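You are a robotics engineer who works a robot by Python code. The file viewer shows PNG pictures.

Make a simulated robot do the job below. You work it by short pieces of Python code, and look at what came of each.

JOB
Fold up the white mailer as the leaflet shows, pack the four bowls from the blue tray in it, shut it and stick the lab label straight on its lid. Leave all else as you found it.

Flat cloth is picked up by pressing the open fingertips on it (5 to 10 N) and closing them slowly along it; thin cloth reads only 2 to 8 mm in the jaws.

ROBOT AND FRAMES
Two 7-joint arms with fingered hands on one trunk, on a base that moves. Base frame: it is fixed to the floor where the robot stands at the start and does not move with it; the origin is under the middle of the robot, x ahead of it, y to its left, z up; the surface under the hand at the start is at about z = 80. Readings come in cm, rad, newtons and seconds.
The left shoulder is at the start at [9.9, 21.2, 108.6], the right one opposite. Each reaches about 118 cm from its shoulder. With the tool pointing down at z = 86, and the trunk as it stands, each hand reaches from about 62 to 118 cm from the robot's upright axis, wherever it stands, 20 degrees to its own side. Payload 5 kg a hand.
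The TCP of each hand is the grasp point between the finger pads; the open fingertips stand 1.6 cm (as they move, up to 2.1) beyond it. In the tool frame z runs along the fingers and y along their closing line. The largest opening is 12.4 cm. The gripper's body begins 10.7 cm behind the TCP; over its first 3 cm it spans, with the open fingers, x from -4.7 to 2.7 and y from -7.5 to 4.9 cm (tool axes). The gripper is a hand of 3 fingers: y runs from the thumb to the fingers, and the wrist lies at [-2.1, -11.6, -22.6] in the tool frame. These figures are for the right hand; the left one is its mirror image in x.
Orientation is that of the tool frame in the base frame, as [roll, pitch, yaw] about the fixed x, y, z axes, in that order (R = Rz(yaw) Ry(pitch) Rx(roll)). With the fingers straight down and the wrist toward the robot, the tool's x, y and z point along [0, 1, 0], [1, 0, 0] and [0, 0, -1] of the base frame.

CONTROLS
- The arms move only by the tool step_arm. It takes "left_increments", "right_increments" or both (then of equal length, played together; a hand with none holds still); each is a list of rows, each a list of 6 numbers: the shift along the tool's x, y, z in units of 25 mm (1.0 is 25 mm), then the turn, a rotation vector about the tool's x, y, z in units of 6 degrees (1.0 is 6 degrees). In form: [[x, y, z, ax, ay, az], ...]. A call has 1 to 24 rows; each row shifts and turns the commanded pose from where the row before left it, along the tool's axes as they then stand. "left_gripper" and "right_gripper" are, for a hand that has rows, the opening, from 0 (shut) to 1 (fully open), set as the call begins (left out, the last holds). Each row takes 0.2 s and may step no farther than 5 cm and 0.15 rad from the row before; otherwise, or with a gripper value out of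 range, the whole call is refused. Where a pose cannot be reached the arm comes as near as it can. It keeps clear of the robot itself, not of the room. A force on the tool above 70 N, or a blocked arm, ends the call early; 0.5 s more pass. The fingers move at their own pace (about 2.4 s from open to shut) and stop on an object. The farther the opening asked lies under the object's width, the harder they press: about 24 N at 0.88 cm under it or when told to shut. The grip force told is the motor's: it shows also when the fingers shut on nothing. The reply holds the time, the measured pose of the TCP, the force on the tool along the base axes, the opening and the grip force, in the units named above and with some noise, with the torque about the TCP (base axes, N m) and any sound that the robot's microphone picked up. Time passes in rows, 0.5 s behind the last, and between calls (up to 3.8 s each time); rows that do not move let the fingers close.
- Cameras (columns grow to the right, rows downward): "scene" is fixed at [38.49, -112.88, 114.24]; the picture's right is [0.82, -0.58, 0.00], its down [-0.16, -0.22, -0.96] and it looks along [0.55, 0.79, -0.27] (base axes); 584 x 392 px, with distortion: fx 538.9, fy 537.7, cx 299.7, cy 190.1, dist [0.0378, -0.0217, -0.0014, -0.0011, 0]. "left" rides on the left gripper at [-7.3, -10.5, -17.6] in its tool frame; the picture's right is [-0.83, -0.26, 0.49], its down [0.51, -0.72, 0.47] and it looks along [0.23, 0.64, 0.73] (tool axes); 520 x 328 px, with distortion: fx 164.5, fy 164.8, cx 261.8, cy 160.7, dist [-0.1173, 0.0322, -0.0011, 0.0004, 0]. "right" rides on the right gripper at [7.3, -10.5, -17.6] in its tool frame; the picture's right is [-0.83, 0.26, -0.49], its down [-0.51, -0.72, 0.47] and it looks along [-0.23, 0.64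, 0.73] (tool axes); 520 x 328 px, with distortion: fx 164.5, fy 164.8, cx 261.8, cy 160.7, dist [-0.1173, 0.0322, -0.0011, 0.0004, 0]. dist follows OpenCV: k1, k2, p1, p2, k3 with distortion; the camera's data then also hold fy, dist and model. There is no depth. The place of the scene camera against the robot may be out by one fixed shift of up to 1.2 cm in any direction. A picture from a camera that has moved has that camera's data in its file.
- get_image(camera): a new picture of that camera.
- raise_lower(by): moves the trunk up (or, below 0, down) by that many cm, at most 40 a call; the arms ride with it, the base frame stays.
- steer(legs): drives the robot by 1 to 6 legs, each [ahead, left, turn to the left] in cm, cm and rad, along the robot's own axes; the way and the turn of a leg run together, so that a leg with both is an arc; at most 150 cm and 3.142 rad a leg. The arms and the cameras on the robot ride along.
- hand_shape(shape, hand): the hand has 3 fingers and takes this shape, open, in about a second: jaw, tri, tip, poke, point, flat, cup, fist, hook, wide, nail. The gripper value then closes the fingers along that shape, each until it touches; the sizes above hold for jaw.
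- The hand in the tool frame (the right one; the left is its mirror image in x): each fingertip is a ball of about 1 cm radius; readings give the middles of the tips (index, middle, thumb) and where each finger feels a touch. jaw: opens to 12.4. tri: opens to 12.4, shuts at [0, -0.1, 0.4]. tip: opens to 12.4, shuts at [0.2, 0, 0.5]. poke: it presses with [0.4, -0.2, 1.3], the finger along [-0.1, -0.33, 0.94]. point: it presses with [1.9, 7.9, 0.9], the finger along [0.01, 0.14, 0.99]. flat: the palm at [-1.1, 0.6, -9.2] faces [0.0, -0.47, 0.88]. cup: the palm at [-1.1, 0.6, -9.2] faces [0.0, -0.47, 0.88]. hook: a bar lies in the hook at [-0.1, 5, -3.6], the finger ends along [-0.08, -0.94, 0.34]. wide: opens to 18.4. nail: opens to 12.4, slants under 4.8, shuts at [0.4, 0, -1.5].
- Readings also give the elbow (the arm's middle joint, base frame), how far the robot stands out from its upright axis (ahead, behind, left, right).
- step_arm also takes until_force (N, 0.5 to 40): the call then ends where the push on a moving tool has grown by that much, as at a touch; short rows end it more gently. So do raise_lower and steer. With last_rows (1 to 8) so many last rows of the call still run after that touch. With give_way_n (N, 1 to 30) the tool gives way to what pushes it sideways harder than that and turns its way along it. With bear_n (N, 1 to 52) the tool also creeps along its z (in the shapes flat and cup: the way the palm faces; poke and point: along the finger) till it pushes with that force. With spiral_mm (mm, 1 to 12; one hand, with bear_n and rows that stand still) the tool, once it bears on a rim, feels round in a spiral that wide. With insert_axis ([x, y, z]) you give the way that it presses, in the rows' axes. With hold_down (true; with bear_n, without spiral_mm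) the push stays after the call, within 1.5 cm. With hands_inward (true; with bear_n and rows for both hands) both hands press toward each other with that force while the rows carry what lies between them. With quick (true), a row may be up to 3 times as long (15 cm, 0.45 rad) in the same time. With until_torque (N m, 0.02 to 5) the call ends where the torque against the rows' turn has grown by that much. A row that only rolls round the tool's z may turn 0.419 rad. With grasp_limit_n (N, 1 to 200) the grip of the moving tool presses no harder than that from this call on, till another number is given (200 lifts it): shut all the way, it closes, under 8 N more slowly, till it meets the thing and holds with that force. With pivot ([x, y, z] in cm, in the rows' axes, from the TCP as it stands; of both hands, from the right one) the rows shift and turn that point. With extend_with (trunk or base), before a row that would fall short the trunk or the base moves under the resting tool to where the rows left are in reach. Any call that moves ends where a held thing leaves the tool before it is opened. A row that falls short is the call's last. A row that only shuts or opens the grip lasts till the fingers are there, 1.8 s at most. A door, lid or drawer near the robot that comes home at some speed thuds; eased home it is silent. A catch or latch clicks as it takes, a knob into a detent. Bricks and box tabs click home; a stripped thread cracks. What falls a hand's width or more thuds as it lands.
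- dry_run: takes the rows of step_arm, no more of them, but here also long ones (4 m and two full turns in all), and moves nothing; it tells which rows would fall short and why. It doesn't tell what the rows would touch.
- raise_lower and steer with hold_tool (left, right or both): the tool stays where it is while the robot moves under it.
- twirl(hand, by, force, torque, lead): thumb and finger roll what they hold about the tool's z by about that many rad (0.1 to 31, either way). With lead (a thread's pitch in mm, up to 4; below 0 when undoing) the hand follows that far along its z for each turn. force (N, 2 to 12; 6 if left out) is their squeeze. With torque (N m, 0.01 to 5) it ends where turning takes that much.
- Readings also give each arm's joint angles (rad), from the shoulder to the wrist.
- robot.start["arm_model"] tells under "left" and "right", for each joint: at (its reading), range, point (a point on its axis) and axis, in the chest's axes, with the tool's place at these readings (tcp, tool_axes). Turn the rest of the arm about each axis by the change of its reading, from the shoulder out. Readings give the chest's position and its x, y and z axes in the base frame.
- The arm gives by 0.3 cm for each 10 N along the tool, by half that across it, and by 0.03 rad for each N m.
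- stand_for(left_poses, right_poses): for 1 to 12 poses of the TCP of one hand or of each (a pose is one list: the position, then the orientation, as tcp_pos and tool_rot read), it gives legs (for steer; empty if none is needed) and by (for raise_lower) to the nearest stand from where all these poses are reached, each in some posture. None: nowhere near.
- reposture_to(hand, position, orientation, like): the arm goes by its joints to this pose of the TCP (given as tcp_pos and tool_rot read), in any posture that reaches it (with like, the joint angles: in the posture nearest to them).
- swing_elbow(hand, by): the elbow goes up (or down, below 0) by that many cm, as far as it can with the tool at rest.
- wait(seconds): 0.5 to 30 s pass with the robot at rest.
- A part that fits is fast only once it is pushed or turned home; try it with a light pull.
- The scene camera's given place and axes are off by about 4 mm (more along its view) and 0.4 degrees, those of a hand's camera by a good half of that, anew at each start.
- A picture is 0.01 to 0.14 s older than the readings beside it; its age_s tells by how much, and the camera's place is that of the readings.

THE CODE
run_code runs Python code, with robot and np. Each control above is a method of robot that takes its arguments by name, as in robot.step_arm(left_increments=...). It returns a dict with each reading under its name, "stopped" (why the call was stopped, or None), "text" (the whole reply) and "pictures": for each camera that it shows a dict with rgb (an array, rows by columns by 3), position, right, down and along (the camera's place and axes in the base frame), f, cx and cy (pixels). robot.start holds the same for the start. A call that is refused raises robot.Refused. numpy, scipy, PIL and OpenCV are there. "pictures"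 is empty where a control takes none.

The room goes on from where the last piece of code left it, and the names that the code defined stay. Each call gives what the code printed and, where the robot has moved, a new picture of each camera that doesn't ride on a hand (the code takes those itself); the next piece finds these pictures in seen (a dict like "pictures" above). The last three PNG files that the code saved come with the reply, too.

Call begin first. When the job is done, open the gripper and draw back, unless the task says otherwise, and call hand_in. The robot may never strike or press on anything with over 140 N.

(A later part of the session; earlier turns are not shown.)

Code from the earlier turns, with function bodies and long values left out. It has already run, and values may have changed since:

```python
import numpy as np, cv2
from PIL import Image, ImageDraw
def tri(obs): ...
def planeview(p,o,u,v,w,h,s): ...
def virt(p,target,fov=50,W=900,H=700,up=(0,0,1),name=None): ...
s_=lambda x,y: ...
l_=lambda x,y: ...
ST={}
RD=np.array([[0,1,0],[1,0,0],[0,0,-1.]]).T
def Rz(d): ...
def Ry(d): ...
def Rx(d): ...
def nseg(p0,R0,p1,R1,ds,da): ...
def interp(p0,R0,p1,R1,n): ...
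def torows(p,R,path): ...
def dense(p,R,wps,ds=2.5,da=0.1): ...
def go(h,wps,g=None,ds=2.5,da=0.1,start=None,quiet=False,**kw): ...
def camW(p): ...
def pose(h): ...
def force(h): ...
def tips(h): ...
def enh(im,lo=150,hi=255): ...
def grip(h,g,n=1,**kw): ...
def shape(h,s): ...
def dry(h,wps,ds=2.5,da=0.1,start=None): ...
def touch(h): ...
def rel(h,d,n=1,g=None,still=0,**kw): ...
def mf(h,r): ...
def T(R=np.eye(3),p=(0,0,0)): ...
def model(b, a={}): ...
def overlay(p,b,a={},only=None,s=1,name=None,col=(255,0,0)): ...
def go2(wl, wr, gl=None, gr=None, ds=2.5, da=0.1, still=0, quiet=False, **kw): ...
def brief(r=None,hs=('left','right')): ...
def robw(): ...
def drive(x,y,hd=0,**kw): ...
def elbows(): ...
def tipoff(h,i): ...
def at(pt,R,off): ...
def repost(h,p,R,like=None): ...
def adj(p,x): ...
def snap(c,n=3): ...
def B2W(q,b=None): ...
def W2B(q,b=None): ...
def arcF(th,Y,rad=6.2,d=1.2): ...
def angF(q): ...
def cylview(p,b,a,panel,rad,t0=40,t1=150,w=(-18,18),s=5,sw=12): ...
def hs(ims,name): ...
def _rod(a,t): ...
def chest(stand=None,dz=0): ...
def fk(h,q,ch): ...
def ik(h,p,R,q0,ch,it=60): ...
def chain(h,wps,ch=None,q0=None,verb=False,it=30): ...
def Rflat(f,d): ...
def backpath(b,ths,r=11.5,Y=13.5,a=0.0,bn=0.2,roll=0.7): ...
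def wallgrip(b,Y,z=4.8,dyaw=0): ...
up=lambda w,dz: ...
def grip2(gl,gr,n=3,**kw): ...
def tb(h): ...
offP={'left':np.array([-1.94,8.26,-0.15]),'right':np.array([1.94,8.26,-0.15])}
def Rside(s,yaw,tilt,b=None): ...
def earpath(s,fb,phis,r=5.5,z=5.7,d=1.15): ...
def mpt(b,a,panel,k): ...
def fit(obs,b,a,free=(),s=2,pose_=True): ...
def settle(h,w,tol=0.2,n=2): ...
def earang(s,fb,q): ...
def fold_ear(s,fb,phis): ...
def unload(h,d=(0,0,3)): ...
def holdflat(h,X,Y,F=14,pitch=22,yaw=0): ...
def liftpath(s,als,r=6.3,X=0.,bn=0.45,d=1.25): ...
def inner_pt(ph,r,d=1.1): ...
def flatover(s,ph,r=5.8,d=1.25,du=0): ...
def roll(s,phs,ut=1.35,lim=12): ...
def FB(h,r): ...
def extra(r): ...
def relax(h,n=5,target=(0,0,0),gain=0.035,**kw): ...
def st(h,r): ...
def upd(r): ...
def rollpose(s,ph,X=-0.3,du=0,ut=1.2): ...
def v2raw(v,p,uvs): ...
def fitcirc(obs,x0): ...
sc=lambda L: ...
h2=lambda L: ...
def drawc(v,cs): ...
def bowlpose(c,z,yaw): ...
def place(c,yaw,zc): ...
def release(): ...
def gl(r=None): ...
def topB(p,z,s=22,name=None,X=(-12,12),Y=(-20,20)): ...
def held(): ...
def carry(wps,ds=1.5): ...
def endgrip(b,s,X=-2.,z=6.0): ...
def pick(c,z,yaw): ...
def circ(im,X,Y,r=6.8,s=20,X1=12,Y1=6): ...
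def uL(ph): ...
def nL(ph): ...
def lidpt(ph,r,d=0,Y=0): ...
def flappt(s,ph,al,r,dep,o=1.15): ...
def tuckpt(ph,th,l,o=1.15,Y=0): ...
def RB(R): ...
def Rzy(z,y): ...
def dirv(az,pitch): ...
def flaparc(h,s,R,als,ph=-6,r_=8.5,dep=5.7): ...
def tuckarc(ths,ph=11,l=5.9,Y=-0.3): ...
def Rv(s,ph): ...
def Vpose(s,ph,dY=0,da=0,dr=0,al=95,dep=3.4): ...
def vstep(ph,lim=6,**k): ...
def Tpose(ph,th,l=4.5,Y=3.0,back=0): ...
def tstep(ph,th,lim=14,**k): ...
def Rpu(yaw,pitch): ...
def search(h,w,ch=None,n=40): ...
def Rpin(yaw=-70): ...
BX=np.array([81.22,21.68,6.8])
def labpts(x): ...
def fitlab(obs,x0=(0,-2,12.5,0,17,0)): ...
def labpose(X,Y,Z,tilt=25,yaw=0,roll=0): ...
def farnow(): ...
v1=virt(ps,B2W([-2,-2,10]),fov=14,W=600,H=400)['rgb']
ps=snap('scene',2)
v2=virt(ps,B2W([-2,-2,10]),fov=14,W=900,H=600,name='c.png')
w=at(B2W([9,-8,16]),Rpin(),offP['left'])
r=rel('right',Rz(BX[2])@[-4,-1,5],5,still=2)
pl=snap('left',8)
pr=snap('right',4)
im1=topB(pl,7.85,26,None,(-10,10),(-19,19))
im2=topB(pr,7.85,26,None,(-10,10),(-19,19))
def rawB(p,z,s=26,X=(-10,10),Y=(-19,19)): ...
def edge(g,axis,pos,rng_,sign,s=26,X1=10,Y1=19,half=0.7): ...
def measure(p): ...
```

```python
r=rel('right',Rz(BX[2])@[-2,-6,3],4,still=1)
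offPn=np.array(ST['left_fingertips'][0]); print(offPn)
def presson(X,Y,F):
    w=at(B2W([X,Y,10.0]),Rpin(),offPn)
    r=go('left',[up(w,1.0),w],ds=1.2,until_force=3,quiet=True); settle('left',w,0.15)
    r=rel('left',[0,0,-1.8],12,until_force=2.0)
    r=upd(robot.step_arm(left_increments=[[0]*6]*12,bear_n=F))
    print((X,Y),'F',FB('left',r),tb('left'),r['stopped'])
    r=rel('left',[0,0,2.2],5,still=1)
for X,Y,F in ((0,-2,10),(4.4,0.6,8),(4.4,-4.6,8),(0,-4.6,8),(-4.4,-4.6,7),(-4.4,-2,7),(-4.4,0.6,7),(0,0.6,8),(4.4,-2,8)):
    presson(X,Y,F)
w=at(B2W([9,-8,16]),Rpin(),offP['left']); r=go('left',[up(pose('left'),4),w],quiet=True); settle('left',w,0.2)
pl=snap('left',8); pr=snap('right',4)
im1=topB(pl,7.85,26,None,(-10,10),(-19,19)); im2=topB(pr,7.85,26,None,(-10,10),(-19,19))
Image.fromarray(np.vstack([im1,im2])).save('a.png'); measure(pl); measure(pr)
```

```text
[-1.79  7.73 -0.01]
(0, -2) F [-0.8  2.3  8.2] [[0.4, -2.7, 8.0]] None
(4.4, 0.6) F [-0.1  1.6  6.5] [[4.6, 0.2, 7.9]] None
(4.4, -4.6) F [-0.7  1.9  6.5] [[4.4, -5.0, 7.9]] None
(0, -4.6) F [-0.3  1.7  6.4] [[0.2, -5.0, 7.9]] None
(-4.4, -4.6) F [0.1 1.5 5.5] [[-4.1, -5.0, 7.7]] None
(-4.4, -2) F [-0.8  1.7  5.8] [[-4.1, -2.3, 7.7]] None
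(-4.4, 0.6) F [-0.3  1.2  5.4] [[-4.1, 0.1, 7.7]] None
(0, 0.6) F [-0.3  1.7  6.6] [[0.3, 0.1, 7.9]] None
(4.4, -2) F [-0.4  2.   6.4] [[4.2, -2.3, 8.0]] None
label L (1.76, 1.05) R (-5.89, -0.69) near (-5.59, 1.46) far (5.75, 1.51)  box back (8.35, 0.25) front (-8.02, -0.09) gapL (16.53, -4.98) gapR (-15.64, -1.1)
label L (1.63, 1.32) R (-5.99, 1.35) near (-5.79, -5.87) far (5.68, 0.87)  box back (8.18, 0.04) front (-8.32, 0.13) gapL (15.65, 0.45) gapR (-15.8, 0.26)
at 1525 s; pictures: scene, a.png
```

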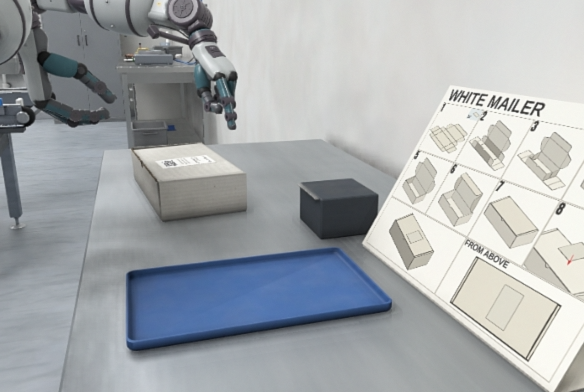

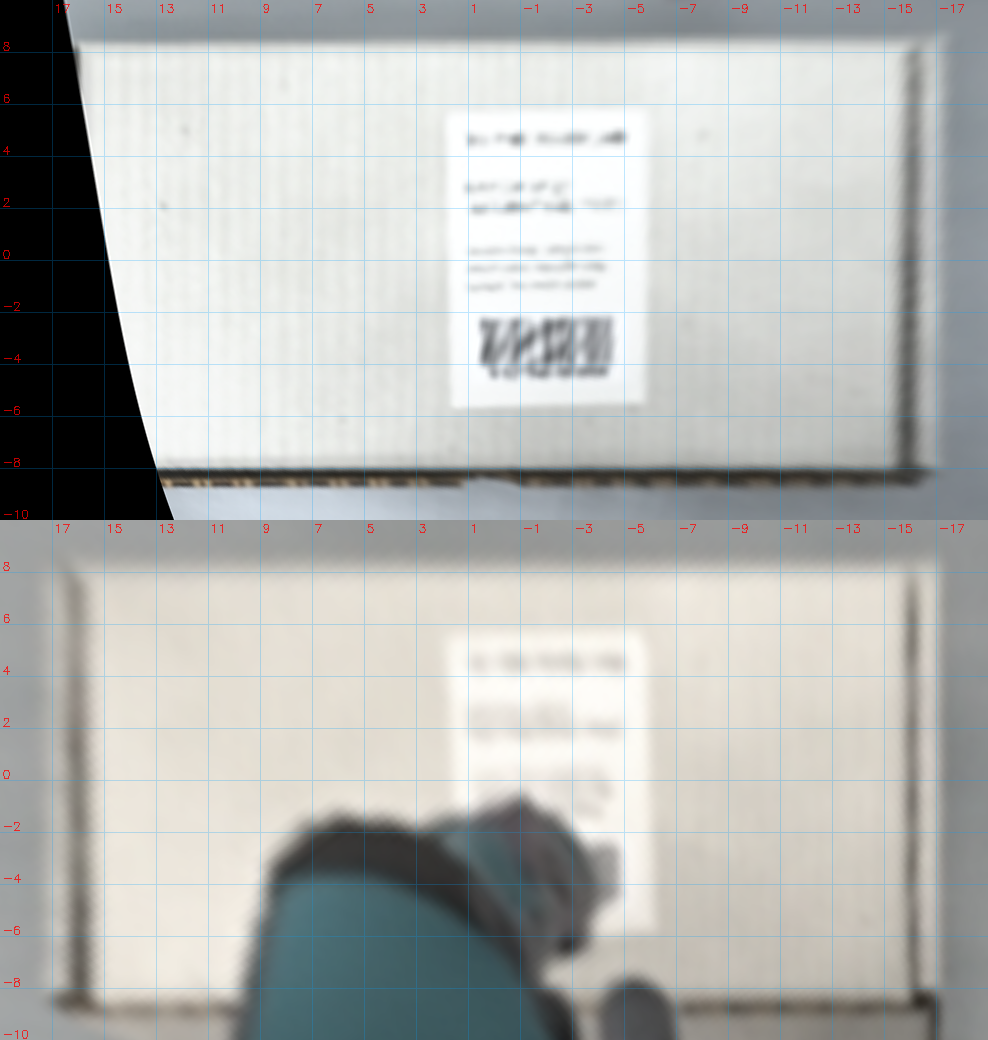

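```python
presson(0,-2,16)
w=at(B2W([-1,-2,10.0]),Rpin(),offPn)
r=go('left',[w],ds=1.2,until_force=3,quiet=True); settle('left',w,0.15)
r=rel('left',[0,0,-1.8],12,until_force=1.5)
r=upd(robot.step_arm(left_increments=[[0]*6]*8,bear_n=3.5)); print(FB('left',r),tb('left'))
for i in range(4):
    r=rel('left',Rz(BX[2])@[0.3,0,0],2,still=3,bear_n=3.5); print(FB('left',r),tb('left'))
r=rel('left',[0,0,2.2],5,still=1)
w=at(B2W([9,-8,16]),Rpin(),offP['left']); r=go('left',[up(pose('left'),4),w],quiet=True); settle('left',w,0.2)
pl=snap('left',8); topB(pl,7.85,26,'a.png',(-10,10),(-19,19)); measure(pl)
```

```text
(0, -2) F [-0.5  4.2 13. ] [[0.3, -2.5, 8.0]] None
[-0.3  0.2  2.5] [[-1.0, -2.2, 7.8]]
[-1.4  0.2  3.4] [[-0.7, -2.4, 7.8]]
[-1.5  0.3  3.5] [[-0.3, -2.2, 7.8]]
[-2.   0.5  3.5] [[-0.4, -2.1, 7.9]]
[-1.4  0.4  3.9] [[0.4, -2.4, 7.7]]
label L (1.73, 1.05) R (-5.92, -0.55) near (-5.65, 1.45) far (5.7, 1.15)  box back (8.3, 0.15) front (-8.05, -0.18) gapL (16.61, -4.01) gapR (-15.66, -1.2)
at 1553 s; pictures: scene, a.png
```

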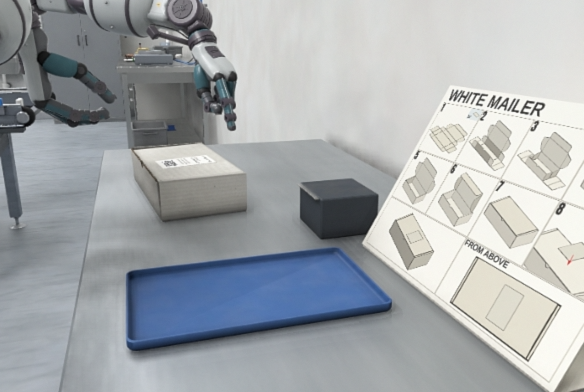

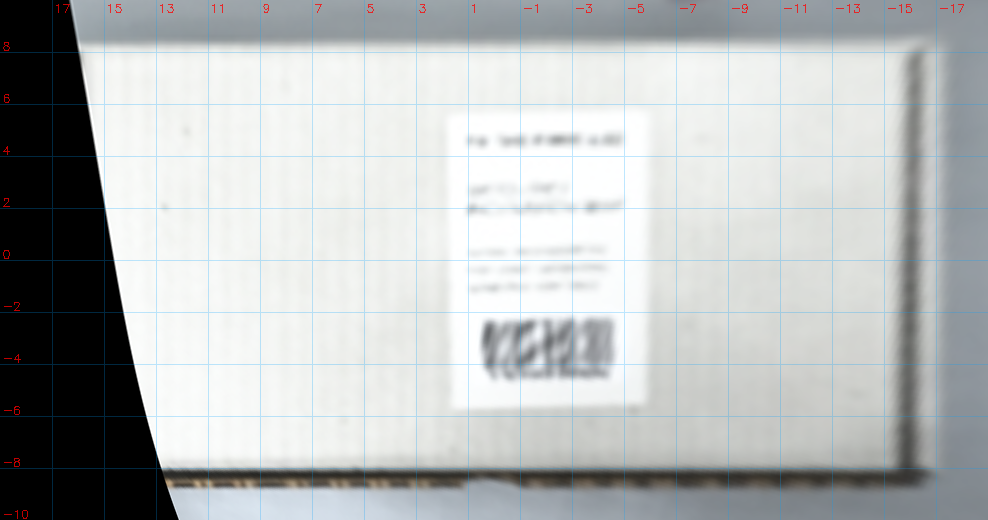

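```python
for Y in (-1.7,1.0,-4.5):
    w=at(B2W([-4.9,Y,10.0]),Rpin(),offPn)
    r=go('left',[up(w,1.5),w],ds=1.5,until_force=3,quiet=True); settle('left',w,0.15)
    r=rel('left',[0,0,-1.8],12,until_force=2)
    r=upd(robot.step_arm(left_increments=[[0]*6]*6,bear_n=5))
    r=rel('left',Rz(BX[2])@[9.9,0,0.2],22,still=2,bear_n=5); print(FB('left',r),tb('left'),r['stopped'])
    r=rel('left',[0,0,2.5],5,still=1)
w=at(B2W([9,-8,16]),Rpin(),offP['left']); r=go('left',[up(pose('left'),4),w],quiet=True); settle('left',w,0.2)
pl=snap('left',8); topB(pl,7.85,26,'a.png',(-10,10),(-19,19)); measure(pl)
ps=snap('scene',4); virt(ps,B2W([0,-5,5]),fov=20,W=900,H=600,name='c.png')
```

```text
[-2.3  0.2  4.7] [[4.9, -1.9, 7.8]] None
[-3.2  0.5  5.6] [[4.7, 0.7, 7.9]] None
[-2.4 -0.2  4.6] [[4.8, -4.8, 8.0]] None
label L (1.84, 1.38) R (-5.84, -1.06) near (-5.53, 1.38) far (5.86, 1.25)  box back (8.39, 0.24) front (-7.96, -0.04) gapL (16.54, -4.88) gapR (-15.57, -1.0)
at 1610 s; pictures: scene, a.png, c.png
```

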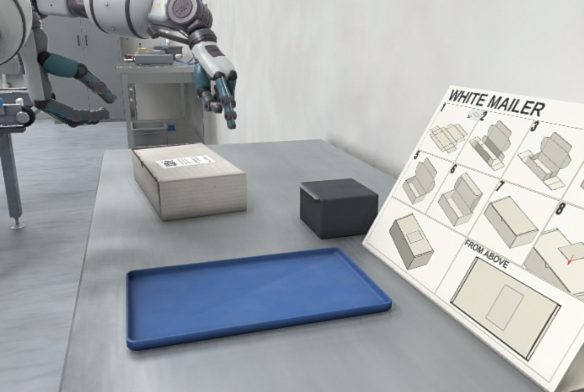

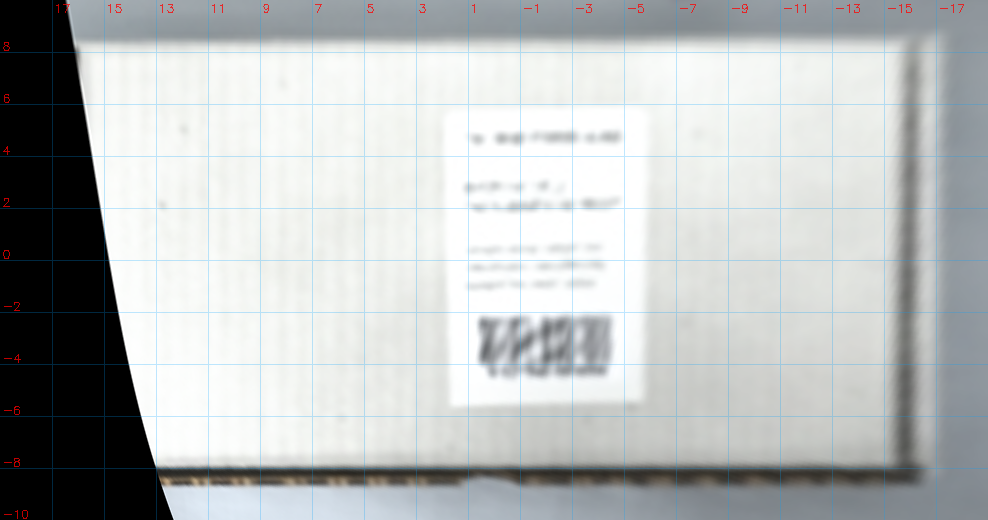

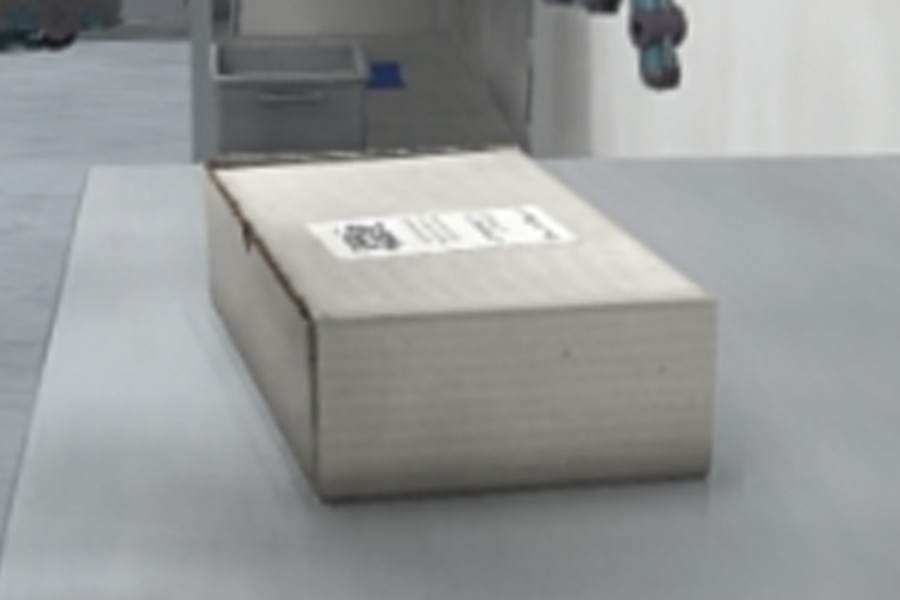

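```python
r=go('left',[up(pose('left'),7),(np.array([74,48,106.]),Rz(-40)@RD)])
r=shape('left','jaw')
r=go('right',[(np.array([68,-8,106.]),Rpu(0,20)),(np.array([70,-12,106.]),Rzy(dirv(10,25),[0,0.7,-0.7])),(np.array([70,-12,106.]),Rzy(dirv(20,40),[0,1,0])),(np.array([68,-12,106.]),Rz(35)@RD)])
r=grip2(1.0,1.0,6) if False else upd(robot.step_arm(left_increments=[[0]*6]*8,right_increments=[[0]*6]*8,left_gripper=1.0,right_gripper=1.0))
r=upd(robot.wait(seconds=25)); brief(r); elbows()
ps=snap('scene',4); pl=snap('left',4); pr=snap('right',4)
p0=robot.start['pictures']['scene']['rgb']
hs([np.asarray(p0).astype(np.uint8),np.asarray(ps['rgb']).astype(np.uint8)],'a.png')
hs([virt(pl,B2W([0,2,5]),fov=55,W=600,H=520)['rgb'],virt(pr,B2W([0,-2,5]),fov=55,W=600,H=520)['rgb']],'b.png')
virt(ps,B2W([0,-5,5]),fov=20,W=900,H=600,name='c.png')
```

```text
t=1614.0 L p=[ 73.92  47.97 105.86] F=[0.9 0.1 0.5] op=11.9 g=0.1  |   
t=1620.6 R p=[ 70.01 -11.98 106.07] F=[ 0.4  0.3 -0.2] op=1.02 g=0.1  |   
t=1624.6 R p=[ 68.   -12.08 106.25] F=[-0.  -0.9 -0.5] op=1.02 g=0.0  |   
t=1657.1 L p=[ 74.02  48.   105.95] F=[-0. -0.  0.] op=11.75 g=0.1  | R p=[ 67.98 -12.05 106.26] F=[-0.1 -0.   0. ] op=11.62 g=0.1  |   
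elbows [ 26.95  76.92 126.03] [ 30.55 -49.12 111.97] J [2.674, 1.148, -1.991, 1.733, -1.241, 0.974, 2.96] [1.902, 1.1, -0.984, 1.988, 1.47, -1.33, 0.239]
at 1666 s; pictures: scene, a.png, b.png, c.png
```

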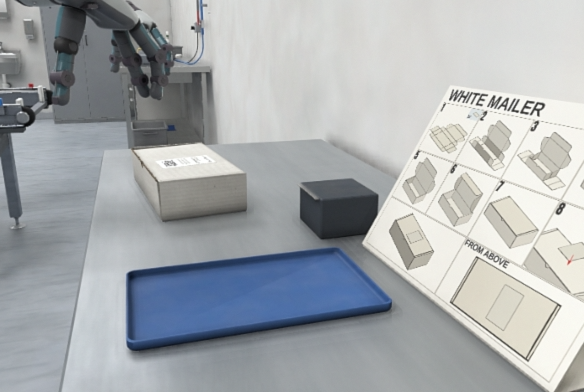

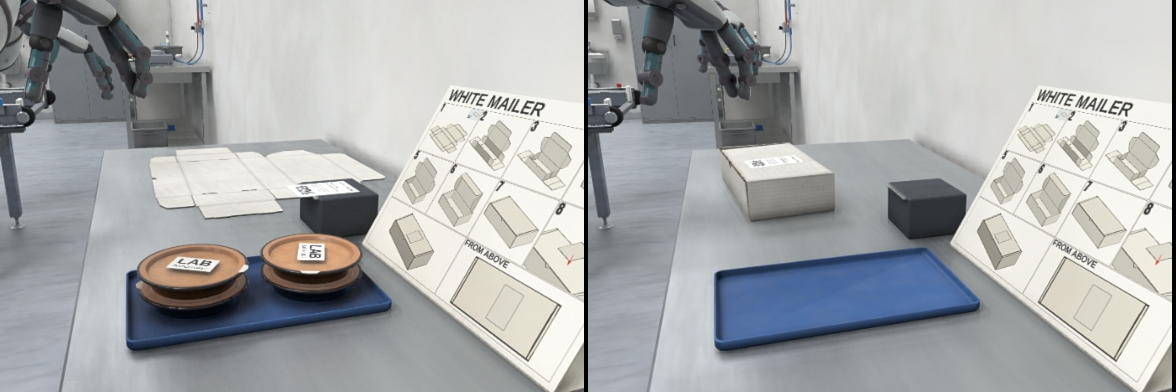

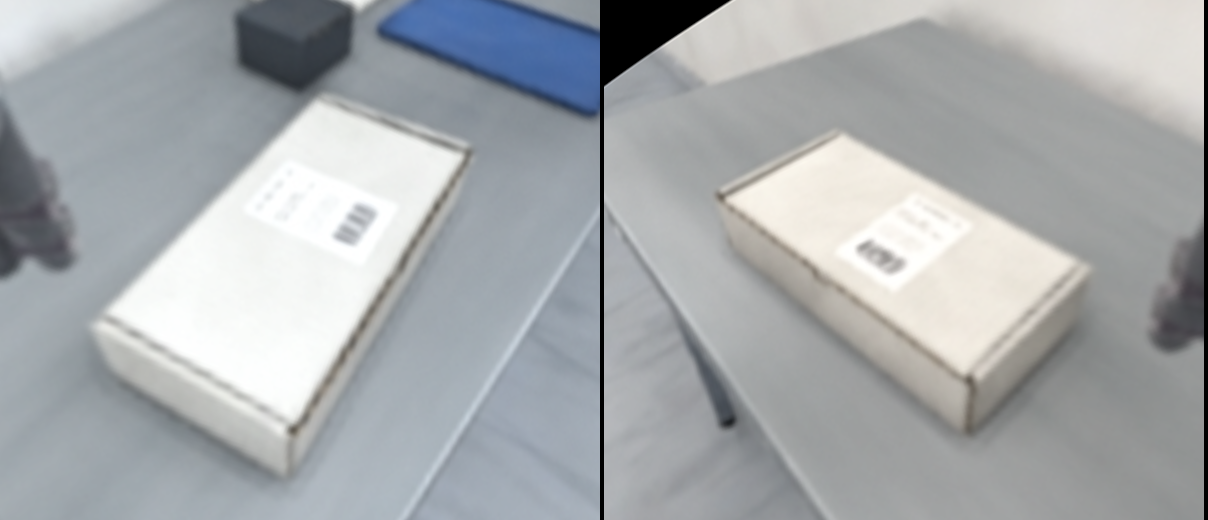

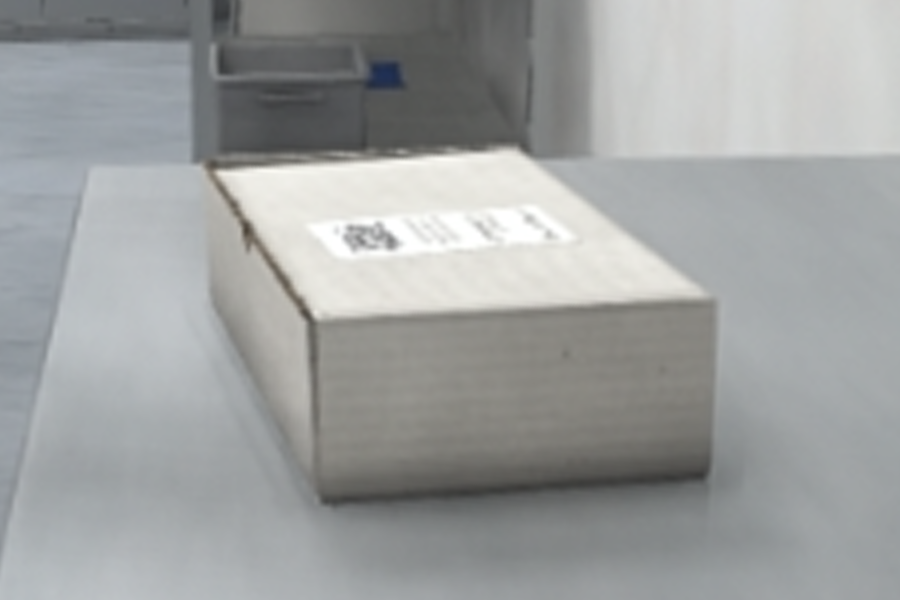

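Request:
hand_in()

```text
Handed in.
```

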